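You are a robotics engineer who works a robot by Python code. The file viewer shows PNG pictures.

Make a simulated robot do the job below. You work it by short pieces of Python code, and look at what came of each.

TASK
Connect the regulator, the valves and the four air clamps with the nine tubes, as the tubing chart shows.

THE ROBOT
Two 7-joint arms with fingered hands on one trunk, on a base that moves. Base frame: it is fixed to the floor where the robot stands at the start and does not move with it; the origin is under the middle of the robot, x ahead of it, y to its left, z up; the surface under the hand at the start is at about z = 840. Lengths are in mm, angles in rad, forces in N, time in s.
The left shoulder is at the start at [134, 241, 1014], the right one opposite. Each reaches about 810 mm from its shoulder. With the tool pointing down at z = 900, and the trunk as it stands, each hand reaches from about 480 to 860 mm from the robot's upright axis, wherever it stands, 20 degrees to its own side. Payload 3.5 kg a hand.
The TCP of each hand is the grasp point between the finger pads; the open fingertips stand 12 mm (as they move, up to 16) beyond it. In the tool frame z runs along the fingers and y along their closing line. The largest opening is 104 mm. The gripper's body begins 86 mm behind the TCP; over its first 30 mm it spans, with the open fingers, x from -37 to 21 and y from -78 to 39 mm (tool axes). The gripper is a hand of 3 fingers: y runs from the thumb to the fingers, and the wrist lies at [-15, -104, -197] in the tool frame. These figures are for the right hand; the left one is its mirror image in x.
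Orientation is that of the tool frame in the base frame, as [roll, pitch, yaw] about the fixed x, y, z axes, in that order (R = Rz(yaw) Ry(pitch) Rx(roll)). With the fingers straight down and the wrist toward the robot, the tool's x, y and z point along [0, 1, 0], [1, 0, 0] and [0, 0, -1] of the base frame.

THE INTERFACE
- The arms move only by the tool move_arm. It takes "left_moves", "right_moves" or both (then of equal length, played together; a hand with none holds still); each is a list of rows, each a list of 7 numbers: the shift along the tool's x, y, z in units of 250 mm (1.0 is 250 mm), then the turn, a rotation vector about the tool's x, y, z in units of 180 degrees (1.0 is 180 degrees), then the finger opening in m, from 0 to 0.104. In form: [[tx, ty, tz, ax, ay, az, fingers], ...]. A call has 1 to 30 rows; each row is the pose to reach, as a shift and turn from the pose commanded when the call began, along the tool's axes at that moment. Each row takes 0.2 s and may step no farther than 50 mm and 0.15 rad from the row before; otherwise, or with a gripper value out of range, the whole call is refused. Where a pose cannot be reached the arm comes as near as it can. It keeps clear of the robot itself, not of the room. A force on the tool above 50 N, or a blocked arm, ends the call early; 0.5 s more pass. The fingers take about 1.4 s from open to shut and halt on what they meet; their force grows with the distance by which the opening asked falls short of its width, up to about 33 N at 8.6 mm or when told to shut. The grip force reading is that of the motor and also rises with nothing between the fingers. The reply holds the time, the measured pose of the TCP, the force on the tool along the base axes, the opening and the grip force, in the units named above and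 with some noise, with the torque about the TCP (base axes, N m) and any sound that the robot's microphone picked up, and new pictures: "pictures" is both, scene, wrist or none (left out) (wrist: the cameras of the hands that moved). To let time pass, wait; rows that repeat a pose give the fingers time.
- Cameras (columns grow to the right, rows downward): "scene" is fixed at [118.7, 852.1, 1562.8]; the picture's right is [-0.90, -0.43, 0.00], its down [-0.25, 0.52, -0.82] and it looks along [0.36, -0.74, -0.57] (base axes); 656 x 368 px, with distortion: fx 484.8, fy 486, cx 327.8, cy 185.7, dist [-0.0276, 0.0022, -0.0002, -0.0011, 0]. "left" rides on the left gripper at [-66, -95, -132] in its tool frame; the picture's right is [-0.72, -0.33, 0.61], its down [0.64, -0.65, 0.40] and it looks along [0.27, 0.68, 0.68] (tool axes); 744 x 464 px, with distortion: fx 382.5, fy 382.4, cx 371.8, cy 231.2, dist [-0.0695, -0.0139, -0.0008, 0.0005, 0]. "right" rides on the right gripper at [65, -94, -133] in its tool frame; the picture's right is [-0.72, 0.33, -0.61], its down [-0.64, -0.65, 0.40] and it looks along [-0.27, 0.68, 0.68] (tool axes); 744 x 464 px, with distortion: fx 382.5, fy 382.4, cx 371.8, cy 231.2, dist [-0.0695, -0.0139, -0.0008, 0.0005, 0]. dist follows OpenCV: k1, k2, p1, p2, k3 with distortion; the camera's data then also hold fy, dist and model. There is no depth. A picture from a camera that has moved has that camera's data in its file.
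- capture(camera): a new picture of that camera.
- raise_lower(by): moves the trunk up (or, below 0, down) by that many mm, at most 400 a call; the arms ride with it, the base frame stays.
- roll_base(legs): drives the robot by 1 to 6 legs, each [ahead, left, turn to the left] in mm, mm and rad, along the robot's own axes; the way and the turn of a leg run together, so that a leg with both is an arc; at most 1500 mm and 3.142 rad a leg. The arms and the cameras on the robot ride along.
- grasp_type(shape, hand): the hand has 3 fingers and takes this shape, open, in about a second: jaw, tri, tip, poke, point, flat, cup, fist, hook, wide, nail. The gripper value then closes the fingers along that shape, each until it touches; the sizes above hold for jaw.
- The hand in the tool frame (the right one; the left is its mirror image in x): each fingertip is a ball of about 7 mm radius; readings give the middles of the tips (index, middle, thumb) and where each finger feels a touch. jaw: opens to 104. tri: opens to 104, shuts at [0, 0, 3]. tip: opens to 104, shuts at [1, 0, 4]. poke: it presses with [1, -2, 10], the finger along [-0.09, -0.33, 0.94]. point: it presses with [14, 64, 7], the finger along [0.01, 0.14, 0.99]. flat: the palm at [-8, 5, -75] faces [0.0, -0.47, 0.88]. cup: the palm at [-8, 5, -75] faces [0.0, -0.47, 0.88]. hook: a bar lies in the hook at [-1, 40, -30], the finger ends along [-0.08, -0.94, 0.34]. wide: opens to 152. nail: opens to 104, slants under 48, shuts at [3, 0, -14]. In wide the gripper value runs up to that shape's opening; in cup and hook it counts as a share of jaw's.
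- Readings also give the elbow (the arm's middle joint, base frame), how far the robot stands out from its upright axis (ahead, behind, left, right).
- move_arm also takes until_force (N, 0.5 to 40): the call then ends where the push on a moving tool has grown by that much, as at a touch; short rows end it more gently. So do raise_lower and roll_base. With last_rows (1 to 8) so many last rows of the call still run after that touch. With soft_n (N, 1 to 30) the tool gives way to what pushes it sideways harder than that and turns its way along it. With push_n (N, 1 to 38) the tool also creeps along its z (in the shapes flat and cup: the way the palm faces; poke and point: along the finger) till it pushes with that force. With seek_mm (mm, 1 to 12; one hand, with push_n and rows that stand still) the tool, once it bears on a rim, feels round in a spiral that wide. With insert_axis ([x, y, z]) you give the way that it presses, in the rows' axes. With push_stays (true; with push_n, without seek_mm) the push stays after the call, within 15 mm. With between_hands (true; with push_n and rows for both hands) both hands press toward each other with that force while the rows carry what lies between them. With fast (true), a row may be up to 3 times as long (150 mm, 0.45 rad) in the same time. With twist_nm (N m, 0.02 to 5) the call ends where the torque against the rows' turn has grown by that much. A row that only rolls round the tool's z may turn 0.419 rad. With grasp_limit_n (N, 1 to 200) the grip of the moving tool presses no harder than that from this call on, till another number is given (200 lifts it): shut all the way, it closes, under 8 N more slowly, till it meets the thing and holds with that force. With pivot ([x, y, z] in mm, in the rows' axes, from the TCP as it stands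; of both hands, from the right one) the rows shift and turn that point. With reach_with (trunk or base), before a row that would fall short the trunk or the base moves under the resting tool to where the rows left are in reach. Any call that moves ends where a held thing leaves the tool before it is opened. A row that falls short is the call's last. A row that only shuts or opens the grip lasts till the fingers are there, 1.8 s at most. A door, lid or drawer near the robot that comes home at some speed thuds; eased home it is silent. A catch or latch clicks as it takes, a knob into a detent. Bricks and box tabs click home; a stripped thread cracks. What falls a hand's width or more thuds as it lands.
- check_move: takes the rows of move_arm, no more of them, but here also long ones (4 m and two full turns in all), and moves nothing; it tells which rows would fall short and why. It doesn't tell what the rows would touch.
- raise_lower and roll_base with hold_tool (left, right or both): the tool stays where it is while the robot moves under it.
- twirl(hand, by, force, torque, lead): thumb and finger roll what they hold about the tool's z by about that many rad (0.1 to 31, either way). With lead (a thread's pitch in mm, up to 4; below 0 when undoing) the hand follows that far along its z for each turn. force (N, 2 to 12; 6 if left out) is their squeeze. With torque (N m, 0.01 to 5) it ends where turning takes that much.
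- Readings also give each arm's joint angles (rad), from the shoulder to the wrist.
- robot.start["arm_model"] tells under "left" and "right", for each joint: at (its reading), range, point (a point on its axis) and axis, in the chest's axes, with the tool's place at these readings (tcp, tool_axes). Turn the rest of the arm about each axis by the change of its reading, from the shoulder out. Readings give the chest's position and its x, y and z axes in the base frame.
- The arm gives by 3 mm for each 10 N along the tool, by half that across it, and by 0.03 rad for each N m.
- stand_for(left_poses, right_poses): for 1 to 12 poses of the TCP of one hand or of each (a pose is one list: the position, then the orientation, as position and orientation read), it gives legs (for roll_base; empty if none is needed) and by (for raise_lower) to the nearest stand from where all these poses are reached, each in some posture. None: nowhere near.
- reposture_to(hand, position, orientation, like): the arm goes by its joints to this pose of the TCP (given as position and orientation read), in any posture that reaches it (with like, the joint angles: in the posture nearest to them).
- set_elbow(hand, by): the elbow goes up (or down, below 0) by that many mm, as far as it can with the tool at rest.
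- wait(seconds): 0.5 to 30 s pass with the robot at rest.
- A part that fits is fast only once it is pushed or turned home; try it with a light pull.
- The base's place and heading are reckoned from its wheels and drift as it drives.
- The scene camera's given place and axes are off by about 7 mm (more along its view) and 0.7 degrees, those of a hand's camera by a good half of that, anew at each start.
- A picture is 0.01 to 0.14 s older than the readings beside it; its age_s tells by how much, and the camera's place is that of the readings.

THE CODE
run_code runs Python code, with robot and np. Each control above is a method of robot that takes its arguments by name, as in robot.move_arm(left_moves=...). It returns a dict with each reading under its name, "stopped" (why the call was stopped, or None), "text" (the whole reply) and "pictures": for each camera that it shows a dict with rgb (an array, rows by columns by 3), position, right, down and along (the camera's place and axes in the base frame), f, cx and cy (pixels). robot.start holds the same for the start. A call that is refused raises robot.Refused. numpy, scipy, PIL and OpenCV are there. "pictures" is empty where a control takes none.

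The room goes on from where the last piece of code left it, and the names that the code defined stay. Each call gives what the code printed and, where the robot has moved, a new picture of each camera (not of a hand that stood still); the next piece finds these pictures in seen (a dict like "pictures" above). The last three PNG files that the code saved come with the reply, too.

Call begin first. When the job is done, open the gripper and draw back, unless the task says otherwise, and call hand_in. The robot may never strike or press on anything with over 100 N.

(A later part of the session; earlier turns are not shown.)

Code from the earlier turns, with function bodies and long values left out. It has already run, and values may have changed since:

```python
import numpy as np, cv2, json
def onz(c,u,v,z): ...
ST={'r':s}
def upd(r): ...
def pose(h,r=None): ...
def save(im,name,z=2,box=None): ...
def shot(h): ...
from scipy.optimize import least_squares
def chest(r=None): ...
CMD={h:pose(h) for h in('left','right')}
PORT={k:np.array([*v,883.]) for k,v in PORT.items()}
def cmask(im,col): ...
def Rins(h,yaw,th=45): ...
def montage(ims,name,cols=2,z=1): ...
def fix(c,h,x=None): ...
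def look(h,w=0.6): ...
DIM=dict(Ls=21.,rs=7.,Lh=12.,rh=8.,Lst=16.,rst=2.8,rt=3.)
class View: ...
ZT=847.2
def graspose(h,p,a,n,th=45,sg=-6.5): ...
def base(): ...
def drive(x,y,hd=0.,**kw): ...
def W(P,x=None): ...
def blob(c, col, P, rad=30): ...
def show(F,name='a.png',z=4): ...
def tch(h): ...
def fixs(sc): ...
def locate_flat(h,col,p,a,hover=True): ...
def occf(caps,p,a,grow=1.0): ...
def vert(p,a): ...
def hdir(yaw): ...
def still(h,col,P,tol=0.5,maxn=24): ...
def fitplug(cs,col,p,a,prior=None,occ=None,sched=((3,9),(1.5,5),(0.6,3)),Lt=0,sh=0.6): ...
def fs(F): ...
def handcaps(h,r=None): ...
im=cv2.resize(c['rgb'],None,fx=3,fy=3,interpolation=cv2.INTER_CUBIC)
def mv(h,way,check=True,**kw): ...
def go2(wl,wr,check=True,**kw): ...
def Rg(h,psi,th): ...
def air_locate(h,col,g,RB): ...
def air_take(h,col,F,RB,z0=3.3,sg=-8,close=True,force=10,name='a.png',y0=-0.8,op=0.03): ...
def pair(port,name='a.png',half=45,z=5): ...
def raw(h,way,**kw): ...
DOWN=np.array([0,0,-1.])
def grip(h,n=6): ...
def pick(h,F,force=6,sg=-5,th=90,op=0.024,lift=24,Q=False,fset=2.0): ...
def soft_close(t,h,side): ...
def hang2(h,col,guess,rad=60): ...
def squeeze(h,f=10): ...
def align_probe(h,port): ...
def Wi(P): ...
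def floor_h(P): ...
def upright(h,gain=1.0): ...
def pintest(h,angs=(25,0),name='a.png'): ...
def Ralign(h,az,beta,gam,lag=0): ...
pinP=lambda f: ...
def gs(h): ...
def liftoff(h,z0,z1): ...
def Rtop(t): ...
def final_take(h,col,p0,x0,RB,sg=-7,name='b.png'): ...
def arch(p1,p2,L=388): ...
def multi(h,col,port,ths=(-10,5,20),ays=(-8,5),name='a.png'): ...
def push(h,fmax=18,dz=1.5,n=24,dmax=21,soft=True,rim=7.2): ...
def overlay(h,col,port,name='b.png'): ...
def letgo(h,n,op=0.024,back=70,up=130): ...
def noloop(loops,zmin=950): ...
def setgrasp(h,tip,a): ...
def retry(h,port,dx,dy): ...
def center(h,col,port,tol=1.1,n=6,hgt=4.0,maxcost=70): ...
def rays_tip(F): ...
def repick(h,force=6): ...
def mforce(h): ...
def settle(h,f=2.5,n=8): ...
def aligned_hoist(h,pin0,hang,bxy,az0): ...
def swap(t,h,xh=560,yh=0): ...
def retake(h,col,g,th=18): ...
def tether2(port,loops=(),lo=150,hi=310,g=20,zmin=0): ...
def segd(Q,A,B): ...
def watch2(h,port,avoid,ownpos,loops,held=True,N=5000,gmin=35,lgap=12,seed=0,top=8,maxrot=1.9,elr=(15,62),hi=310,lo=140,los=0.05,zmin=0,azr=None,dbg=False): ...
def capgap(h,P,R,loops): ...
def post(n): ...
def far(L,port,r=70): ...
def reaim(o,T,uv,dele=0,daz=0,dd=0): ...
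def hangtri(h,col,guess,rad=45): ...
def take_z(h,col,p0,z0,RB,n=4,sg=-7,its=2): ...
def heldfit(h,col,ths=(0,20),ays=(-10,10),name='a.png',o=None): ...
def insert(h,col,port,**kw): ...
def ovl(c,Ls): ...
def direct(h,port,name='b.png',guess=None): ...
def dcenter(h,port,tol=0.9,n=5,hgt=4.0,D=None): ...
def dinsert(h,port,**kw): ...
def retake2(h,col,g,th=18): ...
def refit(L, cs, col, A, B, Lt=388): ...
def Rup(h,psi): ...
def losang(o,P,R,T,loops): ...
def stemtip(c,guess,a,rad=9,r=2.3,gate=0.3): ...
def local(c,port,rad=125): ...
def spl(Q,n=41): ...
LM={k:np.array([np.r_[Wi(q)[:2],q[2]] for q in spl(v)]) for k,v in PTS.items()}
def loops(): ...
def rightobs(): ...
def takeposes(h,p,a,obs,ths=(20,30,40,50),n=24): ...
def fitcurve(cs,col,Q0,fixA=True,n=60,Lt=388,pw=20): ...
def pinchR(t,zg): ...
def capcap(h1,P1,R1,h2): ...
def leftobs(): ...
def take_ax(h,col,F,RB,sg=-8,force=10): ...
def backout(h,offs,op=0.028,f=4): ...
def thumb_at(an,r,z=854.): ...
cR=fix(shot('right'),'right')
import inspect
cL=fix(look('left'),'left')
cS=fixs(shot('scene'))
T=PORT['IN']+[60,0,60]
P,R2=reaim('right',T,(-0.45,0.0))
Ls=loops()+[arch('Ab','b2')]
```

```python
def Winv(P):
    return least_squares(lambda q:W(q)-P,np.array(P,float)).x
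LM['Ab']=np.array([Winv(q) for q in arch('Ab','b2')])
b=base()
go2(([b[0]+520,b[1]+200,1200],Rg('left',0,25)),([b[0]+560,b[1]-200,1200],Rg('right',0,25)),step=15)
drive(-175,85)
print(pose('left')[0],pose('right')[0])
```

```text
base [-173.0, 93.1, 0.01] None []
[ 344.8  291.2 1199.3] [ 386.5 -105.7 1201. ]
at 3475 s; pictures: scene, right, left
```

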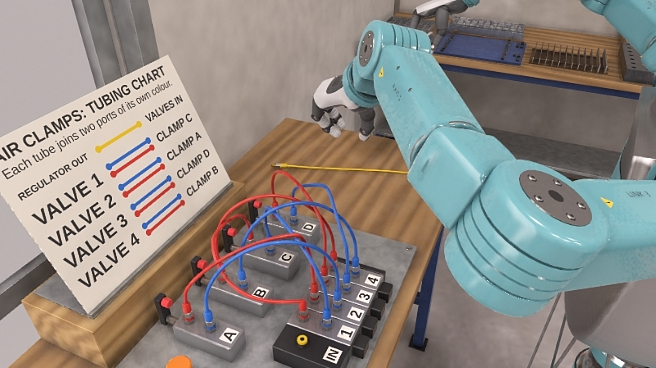

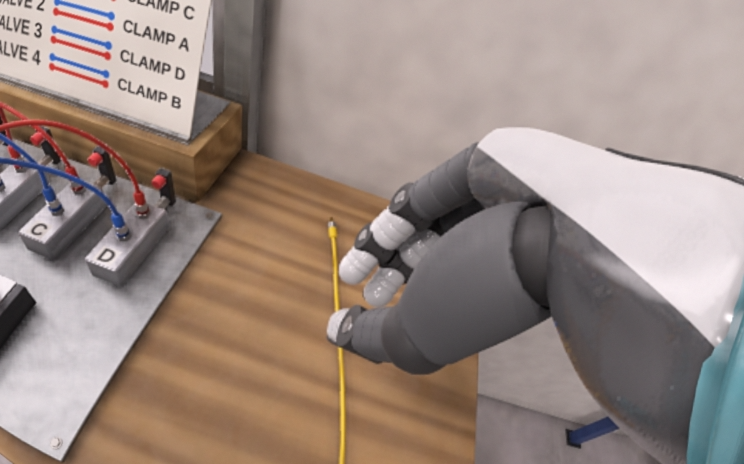

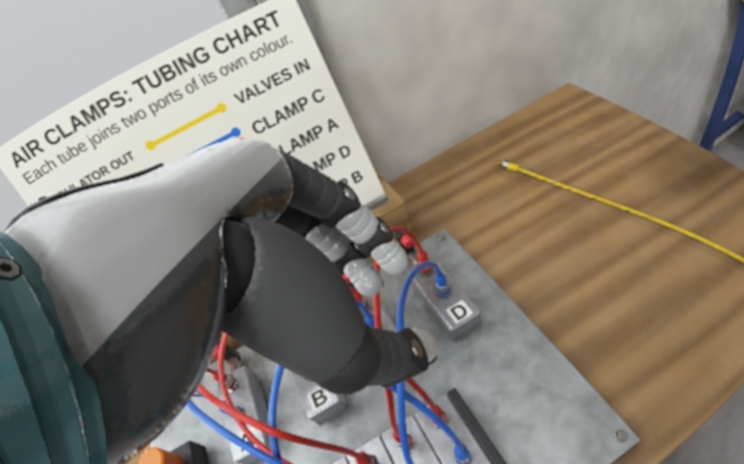

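```python
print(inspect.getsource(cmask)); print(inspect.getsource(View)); print(DIM,ZT)
cR=fix(look('right'),'right');cL=fix(look('left'),'left')
for c in(cR,cL):
    b=blob(c,'y',np.array([725,-20,ZT]),40);print(b,onz(c,b[0],b[1],ZT+1))
m=cmask(cR['rgb'],'y');im=cR['rgb'].copy();im[m]=(255,0,255);save(im,'a.png',1.3)
```

```text
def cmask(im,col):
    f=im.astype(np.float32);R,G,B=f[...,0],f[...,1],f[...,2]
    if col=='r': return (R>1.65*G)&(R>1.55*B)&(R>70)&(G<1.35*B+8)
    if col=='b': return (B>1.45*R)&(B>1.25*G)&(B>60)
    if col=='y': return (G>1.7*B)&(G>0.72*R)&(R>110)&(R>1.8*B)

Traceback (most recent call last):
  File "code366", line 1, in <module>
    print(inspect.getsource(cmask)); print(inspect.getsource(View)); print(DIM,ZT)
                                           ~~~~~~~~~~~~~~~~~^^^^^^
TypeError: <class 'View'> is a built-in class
at 3475 s; pictures: none, as the robot has not moved
```

```python
print(DIM,ZT)
cR=fix(look('right'),'right');cL=fix(look('left'),'left')
for c in(cR,cL):
    b=blob(c,'y',np.array([725,-20,ZT]),40);print(b,onz(c,b[0],b[1],ZT+1))
m=cmask(cR['rgb'],'y');im=cR['rgb'].copy();im[m]=(255,0,255);save(im,'a.png',1.3)
```

```text
{'Ls': 20.0, 'rs': 6.5, 'Lh': 11.0, 'rh': 7.3, 'Lst': 14.0, 'rst': 2.45, 'rt': 2.75} 847.2
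(np.float64(332.57142857142856), np.float64(232.71428571428572), np.float64(9.335691854499832)) [720.7 -16.  848.2]
(np.float64(514.2857142857143), np.float64(167.28571428571428), np.float64(9.884973205940323)) [716.  -18.7 848.2]
at 3476 s; pictures: scene, a.png
```

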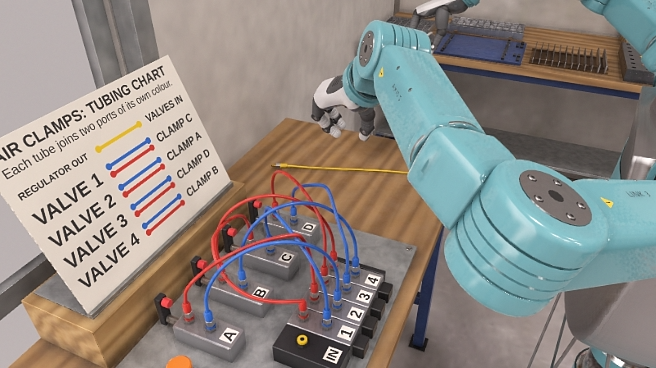

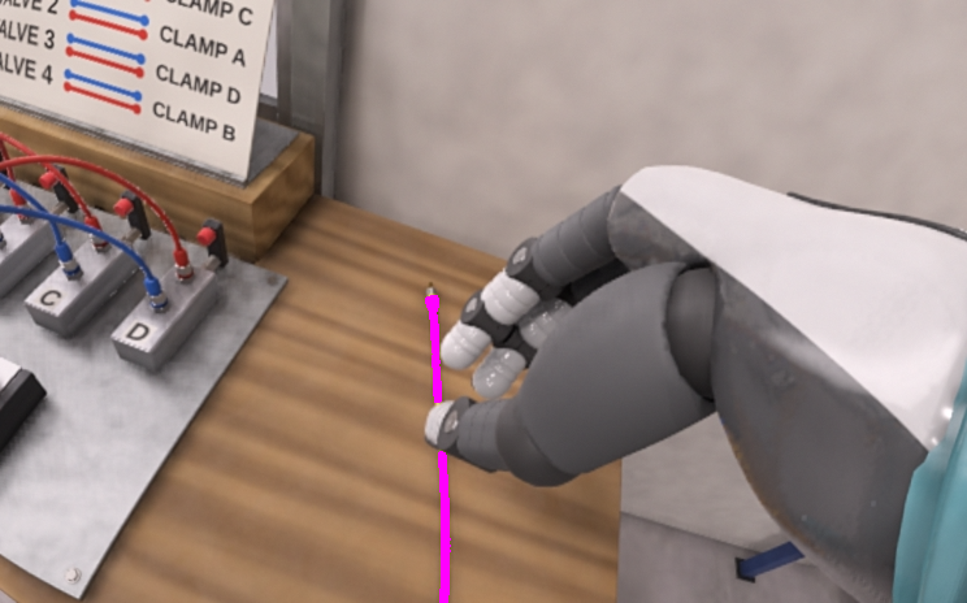

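```python
p=np.array([322,-195,ZT]);a=hdir(195)
gp,gR=graspose('right',p,a,[0,0,-1],90,-4.5);print(gp,gR)
mv('right',(gp-gR@[30,25,65]+[0,0,110],gR,0.03),step=15)
c=fix(look('right'),'right');b=blob(c,'y',p-a*9,45);print(b,onz(c,b[0],b[1],ZT+1))
```

```text
[ 326.1 -194.4  850.8] [[ 1.   0.3 -0. ]
 [ 0.3 -1.  -0. ]
 [-0.   0.  -1. ]]
(np.float64(192.92307692307693), np.float64(309.71794871794873), np.float64(7.76847404671377)) [ 340.9 -184.7  848.2]
at 3480 s; pictures: scene, right
```

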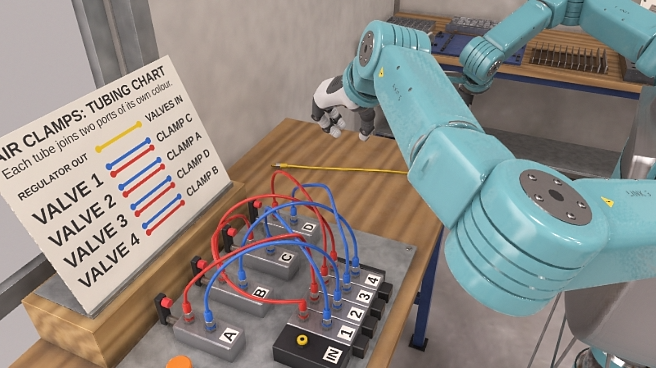

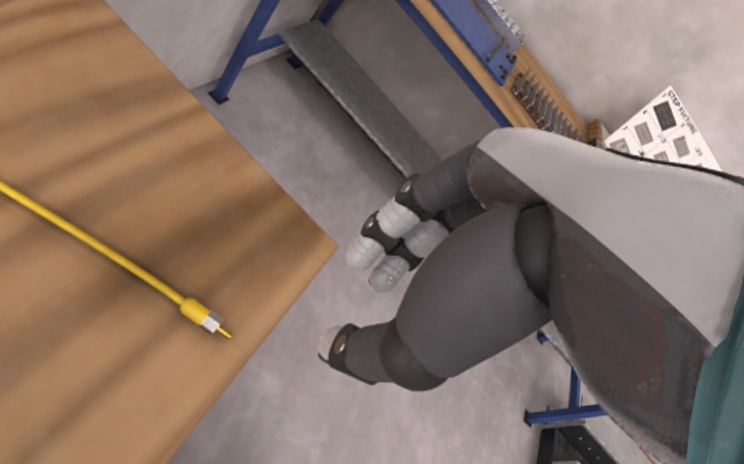

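```python
F=locate_flat('right','y',np.array([332,-187,ZT]),hdir(195));show(F,'a.png')
```

```text
p[ 330.7 -185.6  847.4] a[-55.5 -14.3   0.1] cost 6.9 off[0.0] dr[0.2] b[0.98]
at 3482 s; pictures: scene, right, a.png
```

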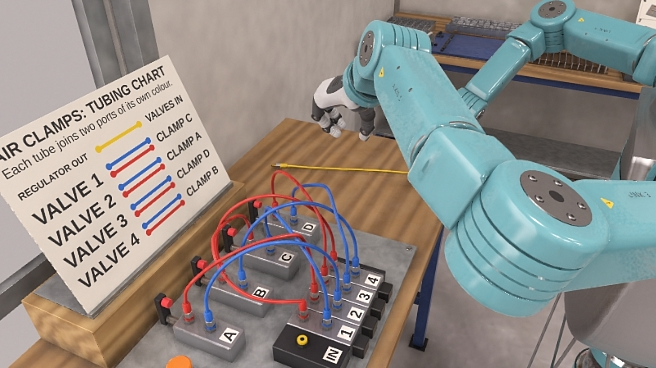

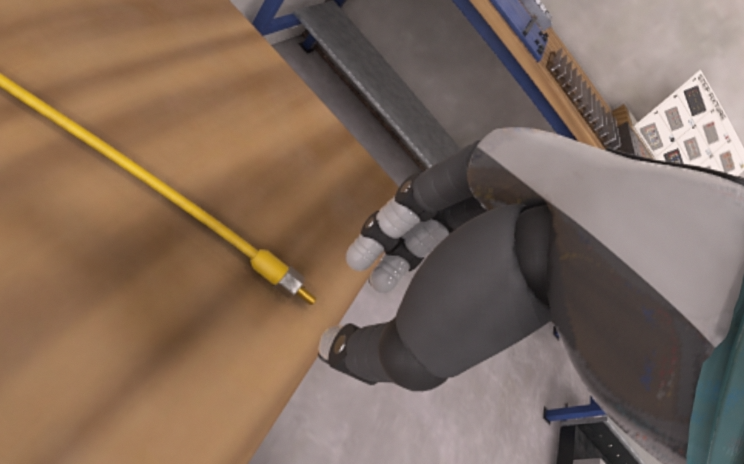

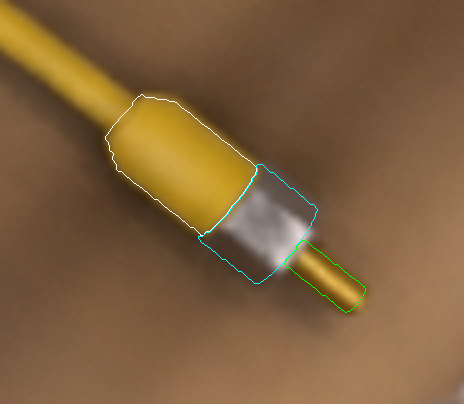

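```python
T=pick('right',F);print(T);print(tch('right'));print(ST['r'].get('right_fingertips'))
print([k for k in ST['r'] if 'right' in k])
```

```text
t3486 right p[ 335.6 -185.9  852.9] F[0.1 0.4 1. ] w23.8 g0.0  [ 335.3 -185.   850.8]
z 852.9 F 0.6 --o | z 853.0 F 0.5 --o | z 852.4 F 2.5 -oo | 
t3490 right p[ 335.6 -187.9  852.8] F[0.1 0.  3.7] w8.1 g1.7 s
touch  [[9.0, 5.0, 4.8], [-8.9, 5.1, 6.0], [-1.2, -8.7, 4.8]] tips [[8.4, 10.1, 4.5], [-9.2, 10.2, 4.6], [0.1, -13.9, 2.8]] w 6.0 6.5
[[ 8.9  5.   4.8]
 [-8.9  5.1  6. ]
 [-1.1 -8.7  4.8]]
t3493 [[9.4, 4.8, 4.9], [-8.9, 4.7, 5.9], [-1.6, -9.3, 4.6]] g6.0 w6.5 T[-0.01, 0.01, 0.03]
[[8.4, 10.1, 4.5], [-9.2, 10.2, 4.6], [0.1, -13.9, 2.8]]
['right_position', 'right_orientation', 'right_contact_force', 'right_mean force', 'right_ft_torque', 'right_width', 'right_grip_force', 'right_shape', 'right_fingertips', 'right_touch', 'right_joint angles', 'right_elbow']
at 3493 s; pictures: scene, right
```

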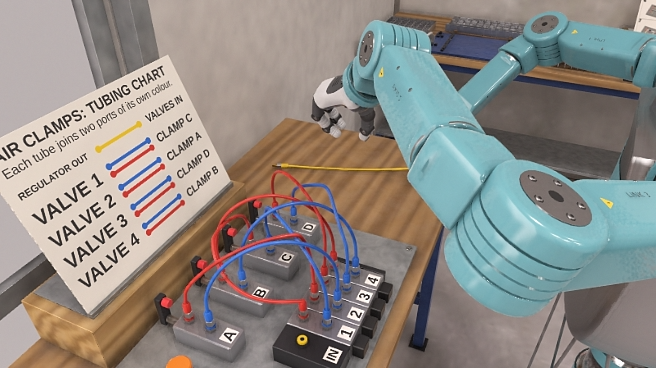

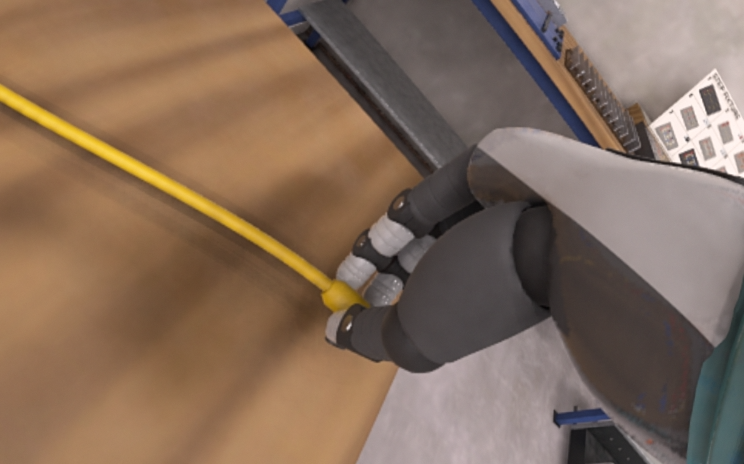

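```python
T=repick('right');print(tch('right'));print(ST['r'].get('right_fingertips'))
```

```text
z 852.0 F 0.1 --- | z 853.2 F 1.1 --o | z 853.6 F 4.6 --o | z 852.2 F 6.4 oo- | 
t3504 right p[ 335.9 -188.   852.5] F[-0.1 -0.9  5.3] w6.0 g5.
touch  [[9.6, 4.0, 5.0], [-8.9, 5.1, 7.4], [-0.1, -9.1, 4.3]] tips [[8.6, 9.6, 4.0], [-8.4, 10.5, 5.0], [0.1, -14.4, 2.8]] w 7.2 6.2
t3507 [[10.2, 4.2, 5.0], [-9.3, 4.8, 8.0], [0.0, -8.7, 4.3]] g5.6 w6.2 T[0.0, -0.01, -0.01]
[[8.6, 9.6, 4.0], [-8.5, 10.4, 5.1], [0.3, -14.9, 2.7]]
at 3507 s; pictures: scene
```

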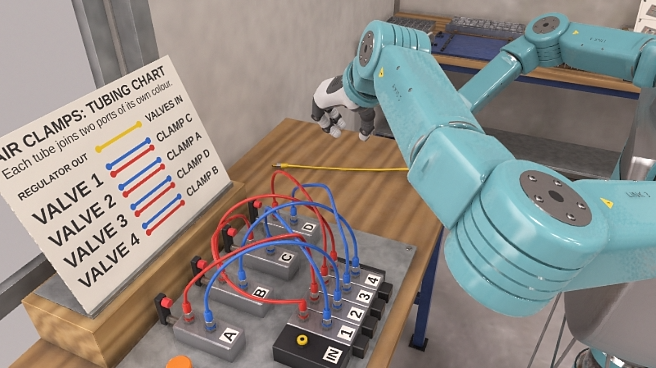

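```python
T=repick('right');print(tch('right'));print(ST['r'].get('right_fingertips'))
```

```text
z 853.7 F 0.0 --- | z 852.1 F 0.1 -o- | z 852.5 F 2.8 o-- | z 851.2 F 3.2 o-- | z 852.3 F 6.4 --o | 
t3519 right p[ 336.5 -184.1  852.9] F[-0.5  2.   6.1] w5.8 g6.
touch  [[8.2, 4.2, 5.0], [-9.2, 4.9, 6.3], [-1.2, -8.8, 5.1]] tips [[9.2, 9.1, 5.2], [-9.4, 9.9, 4.0], [-0.6, -15.3, 3.4]] w 5.5 5.5
t3522 [[8.4, 3.8, 5.1], [-9.2, 5.2, 6.7], [-1.7, -8.2, 5.4]] g5.8 w5.5 T[-0.01, 0.01, 0.0]
[[9.2, 9.1, 5.2], [-9.4, 9.9, 4.0], [-0.6, -15.3, 3.4]]
at 3522 s; pictures: scene
```

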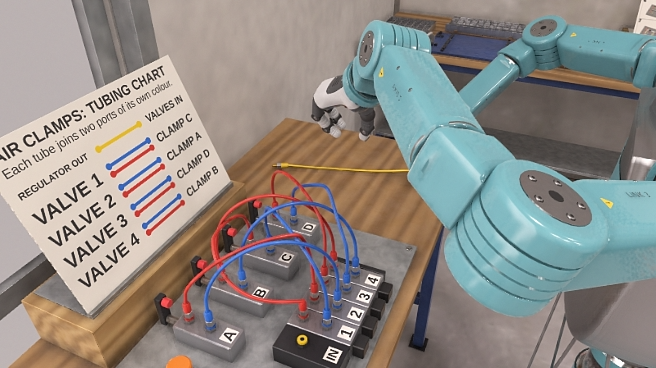

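```python
for i in range(3):
    upd(robot.wait(seconds=5));T=grip('right',6)
```

```text
touch  [[7.8, 2.8, 5.0], [-9.0, 4.8, 6.1], [-0.4, -9.8, 4.9]] tips [[8.9, 8.7, 4.8], [-9.4, 9.9, 4.0], [-0.8, -15.4, 3.1]] w 4.1 6.2
touch  [[7.8, 3.0, 4.9], [-8.9, 5.1, 6.0], [-1.1, -9.8, 5.2]] tips [[8.8, 8.4, 4.1], [-9.4, 9.9, 4.0], [-1.7, -15.1, 3.6]] w 4.8 4.8
touch  [[8.0, 2.7, 5.0], [-9.0, 5.2, 6.0], [-1.2, -9.0, 5.0]] tips [[8.8, 8.4, 4.1], [-9.4, 9.9, 4.0], [-1.7, -15.1, 3.6]] w 5.0 5.0
at 3546 s; pictures: scene
```

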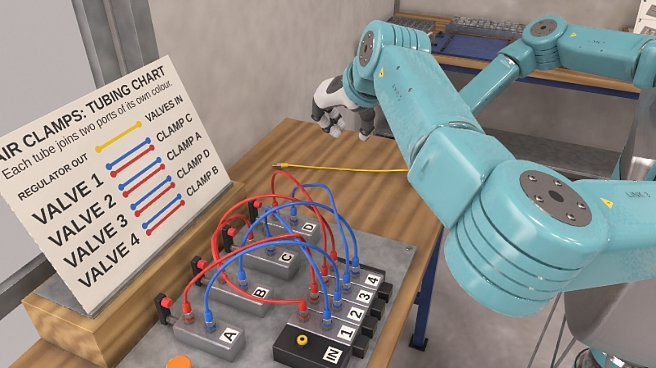

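```python
c=shot('right');save(c,'a.png',5,(280,230,440,370))
cf=fix(c,'right');cL=fix(look('left'),'left');b=blob(cL,'y',np.array([720,-18,ZT]),40);print(onz(cL,b[0],b[1],ZT+1),pose('right'))
```

```text
[717.2 -21.2 848.2] (array([ 336.8, -185.1,  872.2]), array([[ 1. ,  0.3,  0. ],
       [ 0.3, -1. , -0. ],
       [-0. ,  0. , -1. ]]))
at 3547 s; pictures: scene, a.png
```

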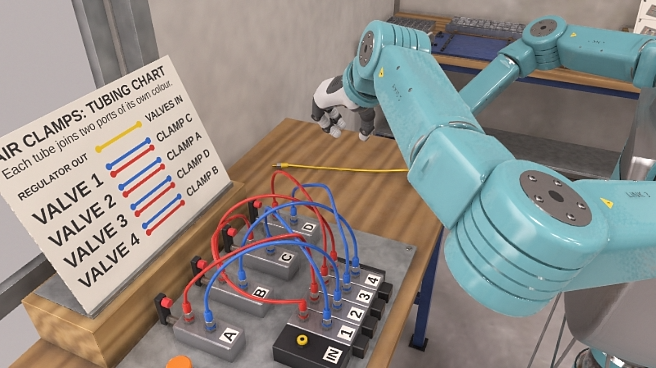

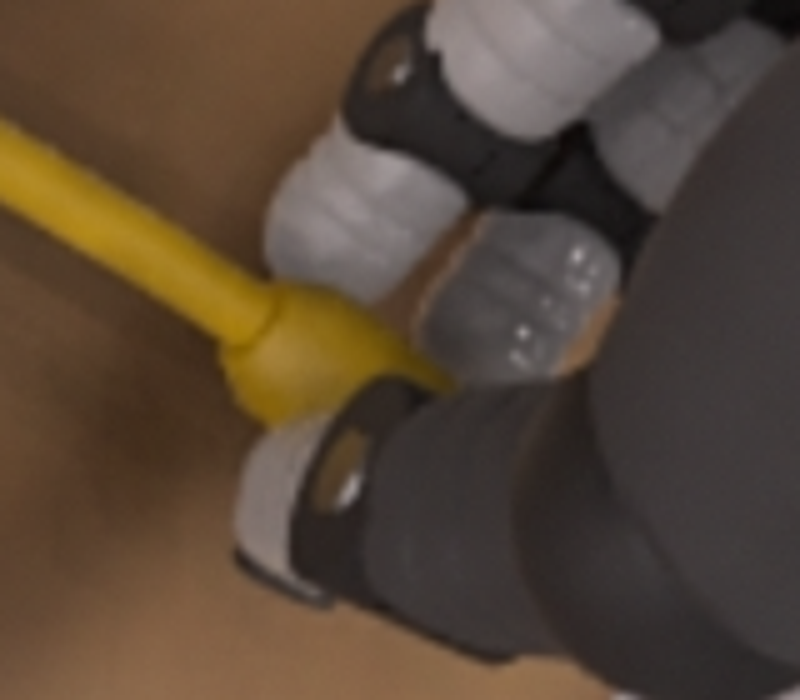

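```python
aligned_hoist('right',(722,-18),(560,-90),(-105,-45),22)
print(tch('right'));print(ST['r']['right_fingertips'])
```

```text
z [5.1, 6.2, 5.1] w5.0 | z [5.3, 6.3, 4.6] w5.0 | base [-106.7, -49.0, -0.002] None []
z [5.6, 6.0, 5.1] w5.0 | z [5.1, 6.1, 4.6] w5.0 | z [5.4, 5.7, 4.6] w5.0 | z [3.5, 5.8, 5.3] w5.0 | z [5.4, 5.7, 4.1] w5.0
t3578 [[8.9, 3.5, 5.4], [-8.6, 5.3, 5.7], [0.1, -8.2, 4.1]] g5.9 w5.0 T[-0.02, 0.02, 0.0]
[[8.8, 8.4, 4.1], [-9.4, 9.9, 4.0], [-1.7, -15.1, 3.6]]
at 3578 s; pictures: scene, right, left
```

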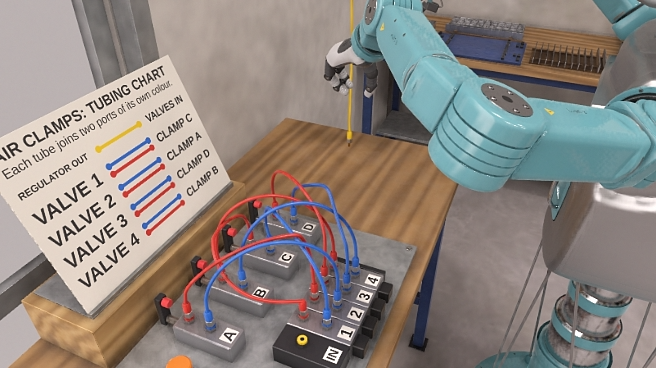

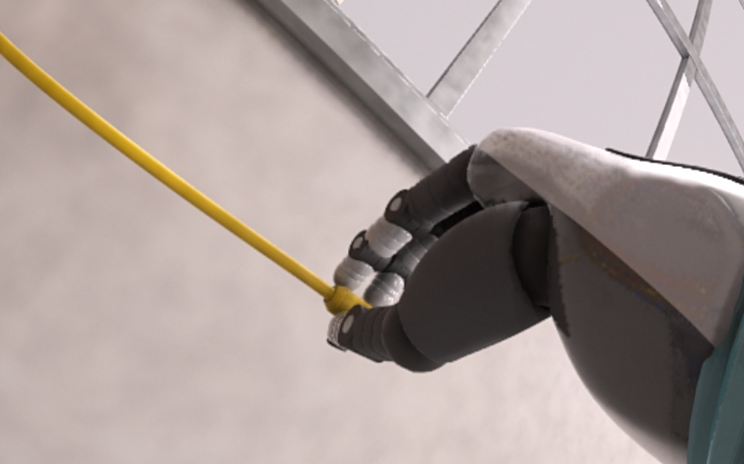

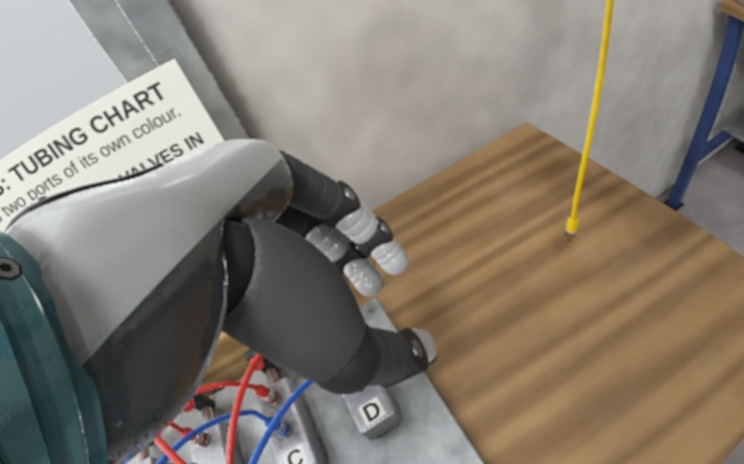

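```python
col='y';hy=-90
print([round(float(L[:,1].min())) for L in loops()])
mv('left',([470,hy+210,1120],Rins('left',-85,45)),step=14)
P,R=pose('right');top=P+R@[15,-1,4];c,g=hang2('left',col,top-[0,0,400],50);g=g-[0,0,9];print(top,g)
RB=Rg('left',0,20);F=air_locate('left',col,g,-90);show(F,'a.png');print(gs('right'))
```

```text
[326, 320, 290, 222, 285, 381, 216, 375]
[ 563.8 -100.9 1349.8] [ 560.7 -103.1  941.5]
hang [0.4, 0.4] p[ 563.  -106.6  937.7] a[ -0.3  -0.2 -57.3] cost 8.3 off[0.6, 0.5] dr[0.  0.1] b[0.62, 0.67]
z [4.9, 6.7, 4.3] w5.0
at 3587 s; pictures: scene, left, a.png
```

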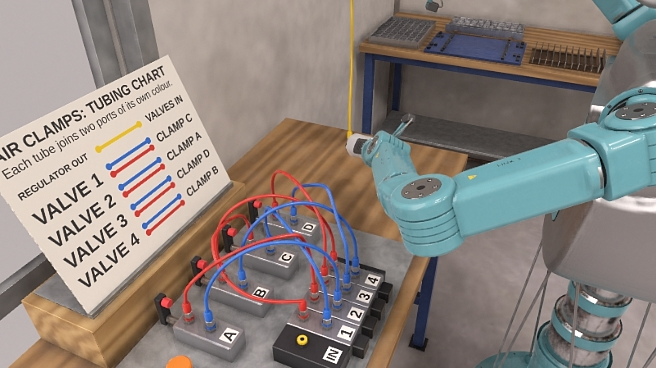

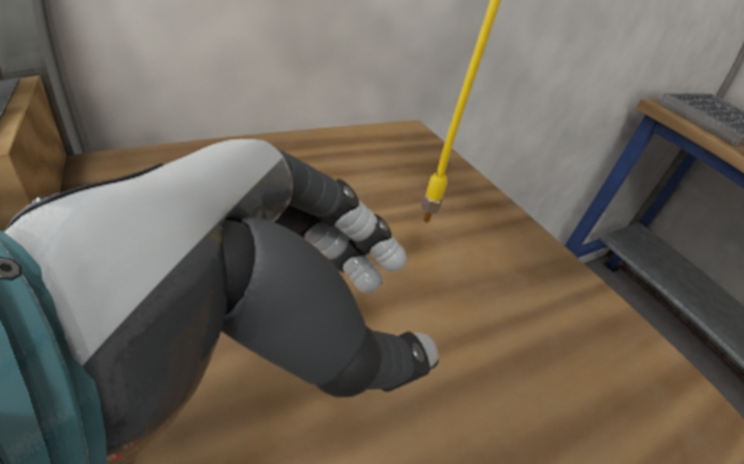

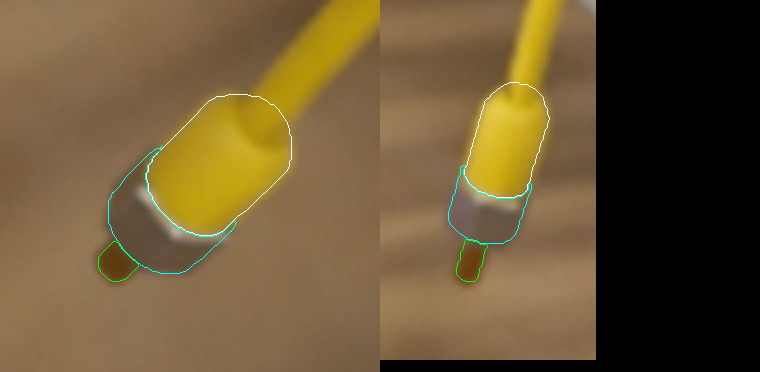

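```python
F2=air_take('left',col,F,RB,close=False)
cst,e=take_z('left',col,F2['p'],F['p'][2],RB,n=2,sg=-7.5);print(cst,e,gs('right'))
if cst<15 and np.linalg.norm(e)<2.5:
    soft_close('left','right',-1);print(ST['r']['left_fingertips'])
```

```text
3 views p[ 563.5 -107.1  937.2] a[ -0.3  -0.1 -57.3] cost 8.9 off[0.8, 0.5, 1.1] dr[ 0.1  0.2 -0. ] b[0.62, 0.67, 0.19]
near p[ 562.6 -107.3  936.9] a[  0.1  -0.1 -57.3] cost 0.5 off[0.0] dr[-0.2] b[0.0]
nudge [-0.3  2.3  2.2]
[ 562.4 -107.7  937.7] e [-0.9 -0.4 -0.4] ptp [0.5 0.  0. ] cost 0.7
0.72208949484501 [-0.9 -0.4 -0.4] z [4.6, 6.4, 4.7] w5.6
t3599 [[-5.3, 4.7, 3.0], [5.0, 5.4, 4.0], [-0.6, -7.1, 4.3]] g2.2 w6.4 T[-0.01, 0.03, -0.04] t3599 [[9.0, 3.0, 6.0], [-8.8, 5.1, 6.0], [0.5, -8.8, 4.9]] g5.7 w5.6 T[0.0, 0.0, 0.05]
t3601 [[-5.2, 5.2, 3.1], [5.0, 4.4, 5.0], [-0.4, -7.2, 3.1]] g1.9 w6.4 T[0.02, -0.01, 0.01]
t3602 [[-5.9, 4.5, 2.9], [5.2, 4.5, 5.0], [0.3, -7.2, 3.1]] g5.7 w5.1 T[-0.01, 0.03, -0.01]
t3603 [[-4.7, 5.0, 2.1], [6.3, 5.1, 4.9], [0.2, -6.0, 2.6]] g10.0 w3.4 T[0.01, -0.03, -0.01]
t3603 [[8.8, 3.2, 4.9], [-9.3, 5.4, 5.8], [0.4, -9.0, 5.1]] g6.4 w5.6 T[0.02, 0.01, -0.02]
[[-9.1, 8.2, 4.8], [9.5, 9.1, 3.5], [-0.5, -12.0, 3.6]]
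at 3603 s; pictures: scene, right, left
```

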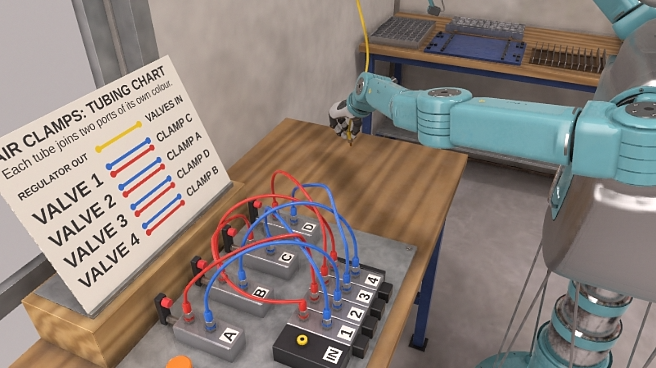

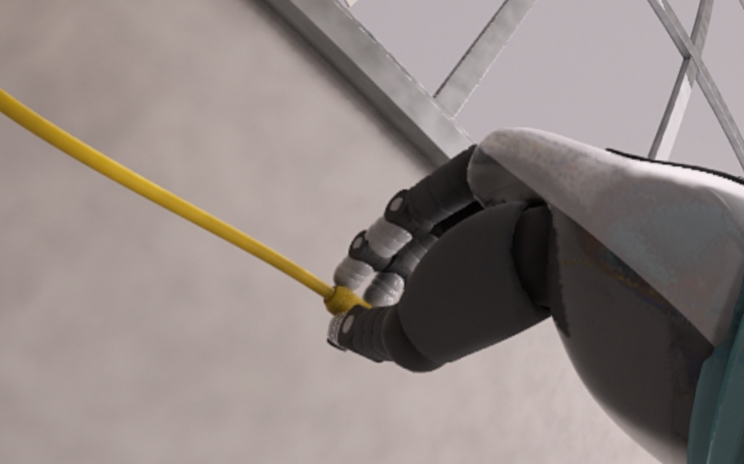

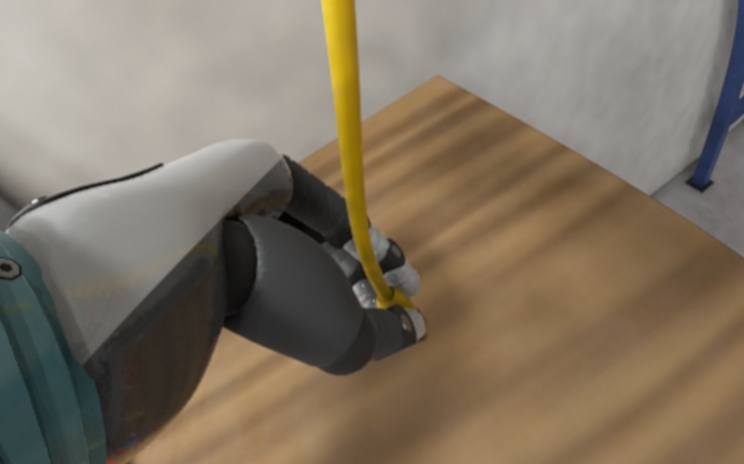

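```python
yh=-59
swap('left','right',560,yh)
P0,e=hangtri('right',col,np.array([552,yh-16,950.]));print(tch('left'))
```

```text
z [3.1, 5.0, 4.2] w3.4 | z [4.7, 5.9, 4.8] w5.6
z [2.7, 5.3, 2.7] w3.4 | z [4.4, 6.0, 5.1] w5.6
z [3.1, 5.0, 2.6] w3.4 | z [5.8, 5.2, 4.6] w5.6
z [3.7, 6.0, 2.7] w3.4 | z [4.6, 5.9, 5.3] w5.6
z [3.3, 5.6, 3.0] w3.4 | z [5.2, 6.1, 5.2] w5.6
z [3.4, 5.8, 3.7] w3.5 | z [6.4, 7.0, 4.9] w5.6
hangtri [546.5 -79.1 943.4] [2.1, 2.1]
t3625 [[-4.2, 3.6, 2.1], [5.0, 4.7, 7.6], [1.0, -7.7, 3.3]] g10.2 w3.8 T[0.05, -0.02, -0.01]
at 3625 s; pictures: scene, right, left
```

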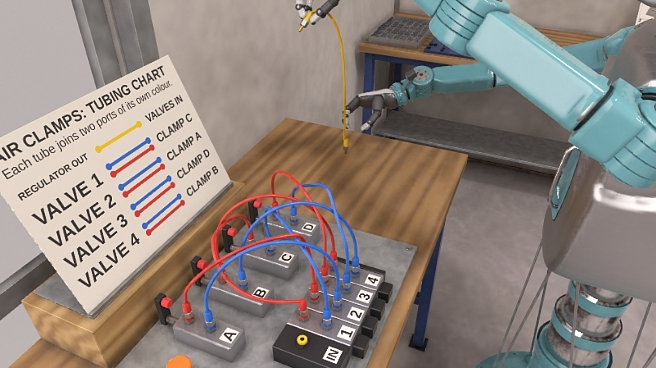

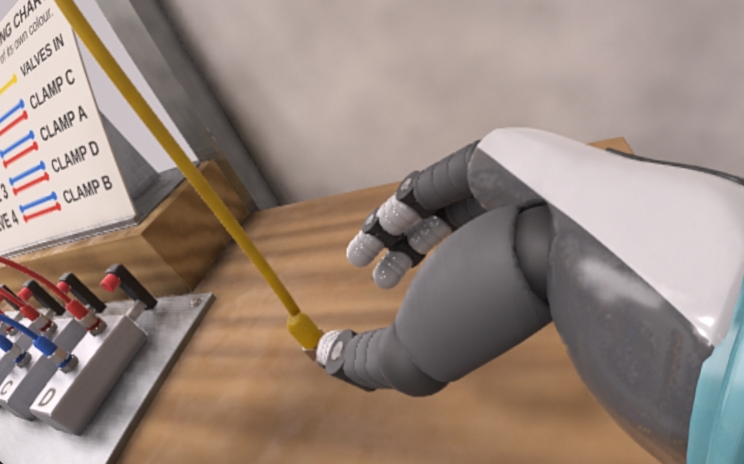

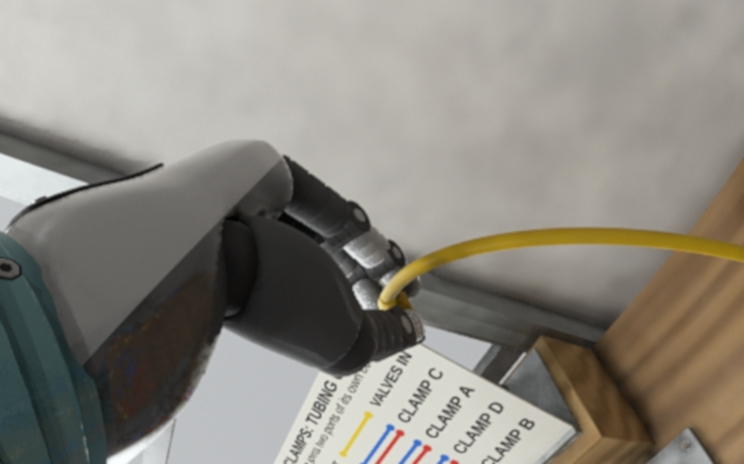

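```python
ok=retake2('right',col,P0-[0,0,9]);print(ok,tch('left'));print(ST['r']['right_fingertips'])
```

```text
still swinging [2.5 4.7]
waited 24
hang [1.5, 1.5] p[554.7 -81.4 930.4] a[  1.8  -0.3 -57.3] cost 11.3 off[0.3, 0.3] dr[-0.5 -0.7] b[0.59, 0.75]
40 off p[553.6 -80.  930.4] a[  0.4  -0.5 -57.3] cost 1.1 off[0.0] dr[-0.2] b[0.16]
[554.9 -77.7 930.4] e [-0.   1.4  5. ] ptp [0.2 0.1 0. ] cost 0.9
[554.3 -78.6 930.4] e [ 0.3  0.1 -0.7] ptp [0.2 0.1 0. ] cost 0.9
t3659 [[6.8, 5.0, 2.9], [-3.6, 2.0, 8.1], [0.7, -8.2, 2.5]] g5.0 w6.8 T[-0.03, 0.0, 0.0]
t3661 [[7.2, 5.4, 3.9], [-4.2, 0.8, 7.6], [0.9, -7.5, 3.5]] g8.1 w3.5 T[0.03, -0.03, 0.0]
True t3661 [[-7.0, 4.8, 2.4], [6.3, 5.3, 4.6], [1.4, -7.5, 2.5]] g10.1 w3.6 T[-0.01, -0.03, 0.0]
[[8.3, 9.1, 6.3], [-8.2, 1.5, 1.5], [0.0, -13.3, 3.5]]
at 3661 s; pictures: scene, right
```

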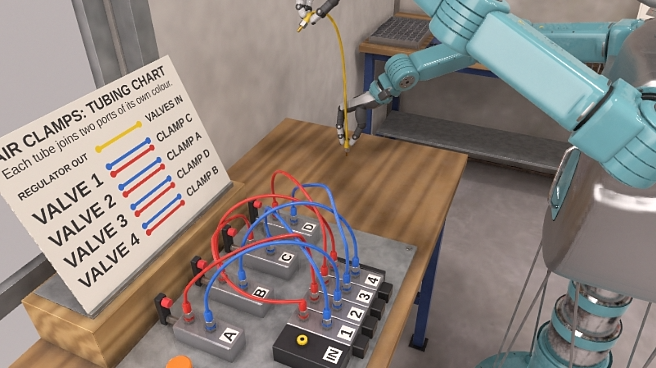

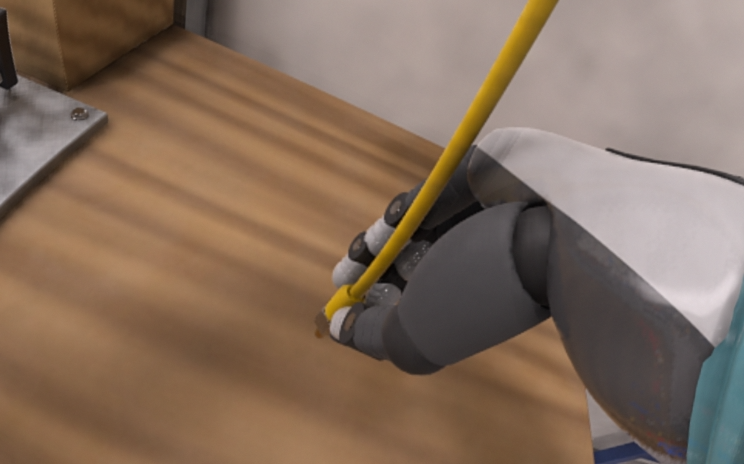

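```python
h='right';p,R=CMD[h];print(p,pose(h)[0])
mv(h,[(p,R,0.032),(p,R,0.032)],strict=False);upd(robot.wait(seconds=3))
c3=still(h,col,np.array([554.3,-78.6,940.4]),0.8,8)
RB=R;p0=np.array([554.3,-78.6,930.4]);z0=930.4
for i in range(3):
    fc=fix(look(h,0.5),h)
    F2=fitplug([fc],col,p0,DOWN,lambda p,a:vert(p,a)+[(p[2]-z0)*3],occ=[occf(handcaps(h)[:3],p0,DOWN)],sched=((2,6),(1.5,5),(0.6,3)))
    P,Rr=pose(h);print(fs(F2),'tool',Rr.T@(F2['p']+[0,0,8]-P))
sc=fixs(shot('scene'));b=blob(sc,col,p0+[0,0,10],20);print(b);show(F2,'a.png')
```

```text
[555.8 -79.4 942.7] [554.9 -80.1 942.2]
p[549.8 -78.1 930.4] a[  0.1  -0.3 -57.3] cost 3.3 off[0.0] dr[-0.1] b[0.0] tool [ 0.7 -5.1  4.2]
p[549.8 -78.1 930.4] a[  0.1  -0.3 -57.3] cost 3.7 off[0.0] dr[-0.1] b[0.0] tool [ 0.7 -5.1  4.2]
p[549.7 -78.1 930.4] a[  0.1  -0.2 -57.3] cost 3.3 off[0.0] dr[-0.1] b[0.0] tool [ 0.8 -5.1  4.3]
(np.float64(347.0), np.float64(143.0), np.float64(7.843876606909464))
at 3669 s; pictures: scene, right, a.png
```

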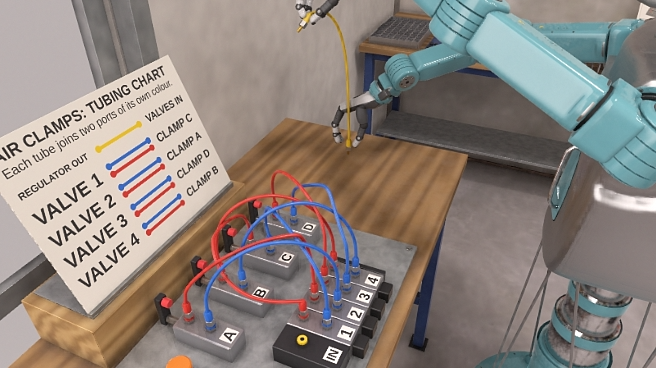

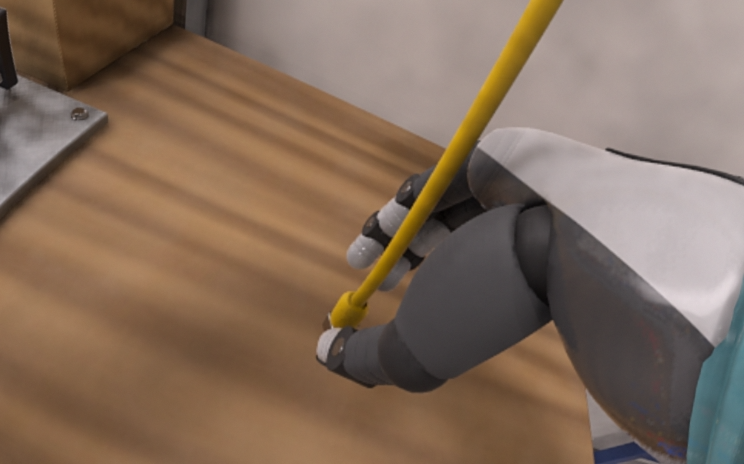

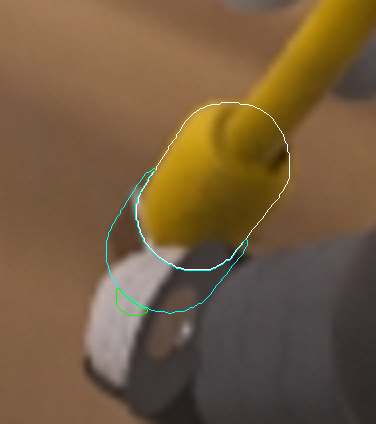

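```python
p,R=CMD[h];mv(h,(p+[-4,0,0],R),step=4);mv(h,(p+[-4,-50,20],R),step=8);upd(robot.wait(seconds=4))
F=air_locate(h,col,np.array([550,-78,932.]),90);show(F,'a.png')
```

```text
waited 6
hang [1.1, 1.1] p[549.3 -76.3 930.6] a[  1.2  -0.8 -57.3] cost 7.0 off[0.8, 0.9] dr[-0.3 -0.5] b[0.68, 0.64]
at 3684 s; pictures: scene, right, a.png
```

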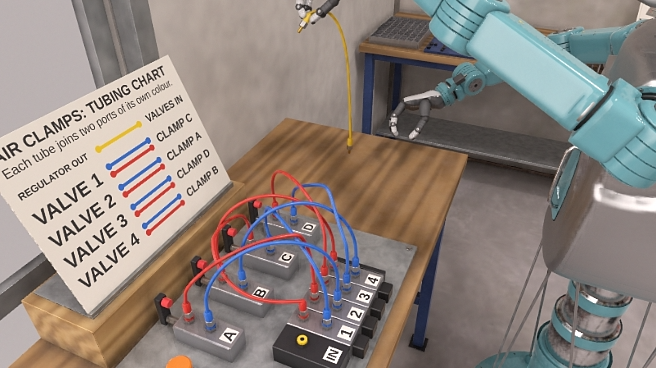

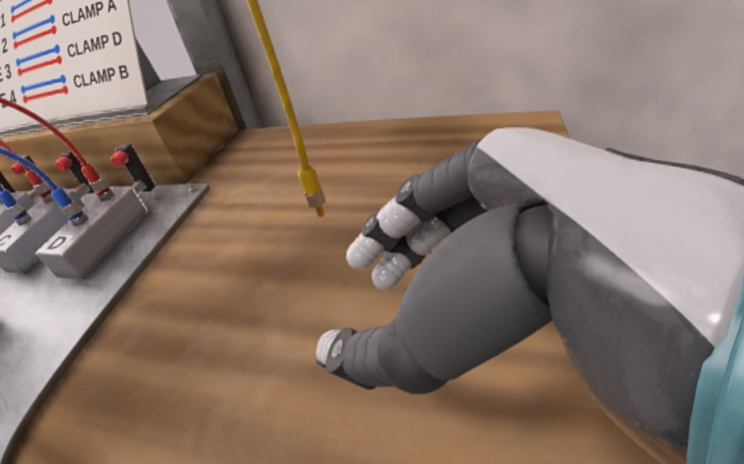

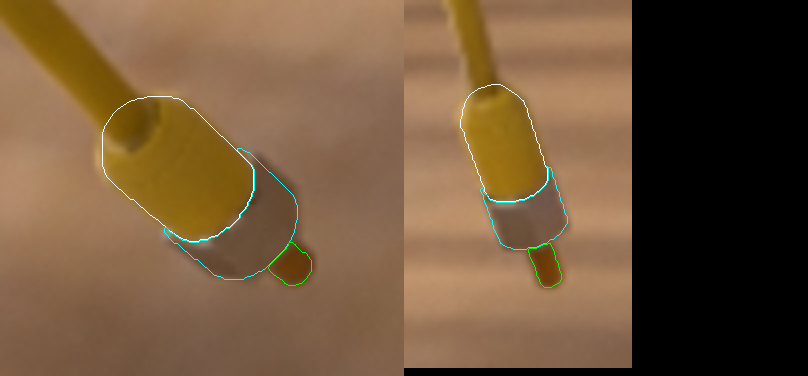

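```python
m=1;RB=Rg(h,0,18);n=np.array([0,1,0.]);z0=F['p'][2]
gp=F['p']+[0,0,8]-RB@np.array([0.3,-0.8,3.3])
mv(h,[(gp-n*75+[0,0,10],RB,0.032),(gp-n*40,RB)]);c3=still(h,col,F['p']+[0,0,10],0.8,8)
F2=fitplug([c3],col,F['p'],DOWN,lambda p,a:vert(p,a)+[(p[2]-z0)*3],sched=((3,9),(2,6),(0.6,3)));print('40 off',fs(F2))
gp=F2['p']+[0,0,8]-RB@np.array([0.3,-0.8,3.3]);mv(h,(CMD[h][0]+gp-pose(h)[0],RB),step=10)
cst,e=take_z(h,col,F2['p'],z0,RB,n=3,its=3,sg=-8)
p,R=CMD[h];raw(h,[(p+e+[0,1.5,0],R)]*3)
fc=fix(look(h,0.5),h);p0=F2['p']
F3=fitplug([fc],col,p0,DOWN,lambda p,a:vert(p,a)+[(p[2]-z0)*3],occ=[occf(handcaps(h)[:3],p0,DOWN)],sched=((2,6),(1.5,5),(0.6,3)))
P,Rr=pose(h);print(fs(F3),'tool',Rr.T@(F3['p']+[0,0,8]-P));show(F3,'a.png')
```

```text
still swinging [3.6 0.3]
waited 8
40 off p[545.4 -76.3 930.6] a[  0.5  -1.  -57.3] cost 1.3 off[0.0] dr[-0.1] b[0.46]
[544.5 -76.1 930.6] e [-1.2 -1.3 -0.1] ptp [0.3 0.1 0.1] cost 1.2
[544.3 -75.9 930.6] e [ 0.6  0.7 -0.3] ptp [1.2 4.6 0. ] cost 1.1
p[551.2 -77.1 930.6] a[  0.1   0.1 -57.3] cost 1.0 off[0.0] dr[-0.1] b[0.1] tool [-2.   5.   2.8]
at 3700 s; pictures: scene, right, a.png
```

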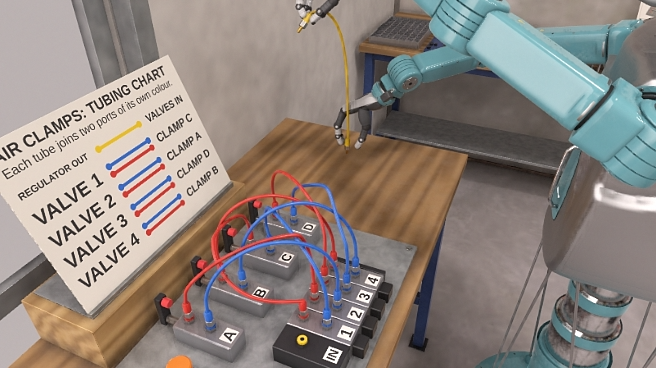

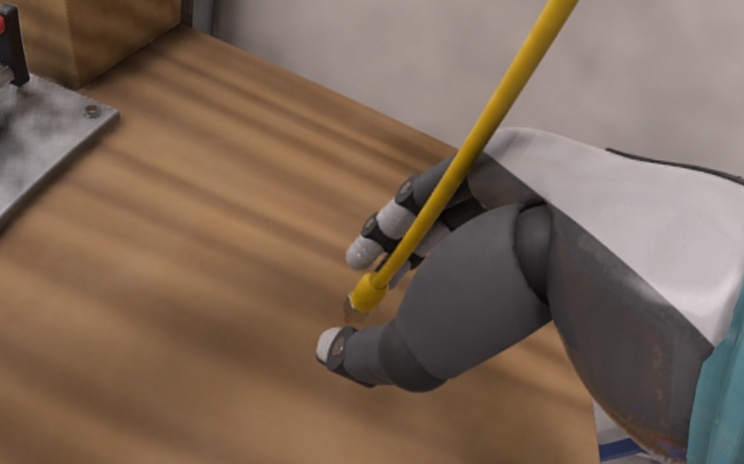

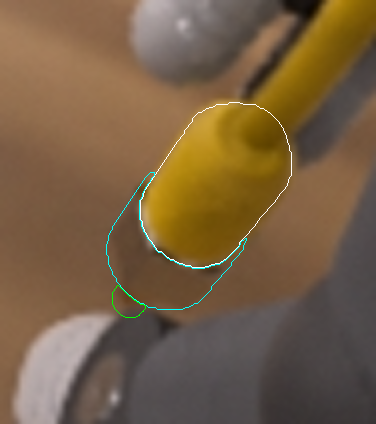

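```python
def samp(h,col,p0,z0,n=10):
    E=[]
    for i in range(n):
        fc=fix(look(h,0.5+0.13*(i%4)),h)
        F3=fitplug([fc],col,p0,DOWN,lambda p,a:vert(p,a)+[(p[2]-z0)*3],occ=[occf(handcaps(h)[:3],p0,DOWN)],sched=((3,8),(2,6),(0.6,3)))
        P,Rr=pose(h);E.append(np.r_[Rr.T@(F3['p']+[0,0,8]-P),F3['cost']])
    return np.array(E)
upd(robot.wait(seconds=10))
E=samp(h,col,np.array([548,-77,930.6]),z0);print(E);print(E.mean(0))
```

```text
[[-0.9 -3.   3.2  0.5]
 [-1.  -3.2  3.1  0.8]
 [-2.7  3.5  2.6  1.4]
 [-1.6 -0.2  2.9  1.4]
 [-1.5 -0.1  3.   1.3]
 [-1.6  0.   2.9  1.1]
 [-1.5 -0.1  3.   1.2]
 [-1.6 -0.   2.9  1.3]
 [-1.4 -0.1  3.   1.3]
 [-1.6 -0.   2.9  1.2]]
[-1.5 -0.3  3.   1.2]
at 3719 s; pictures: scene
```

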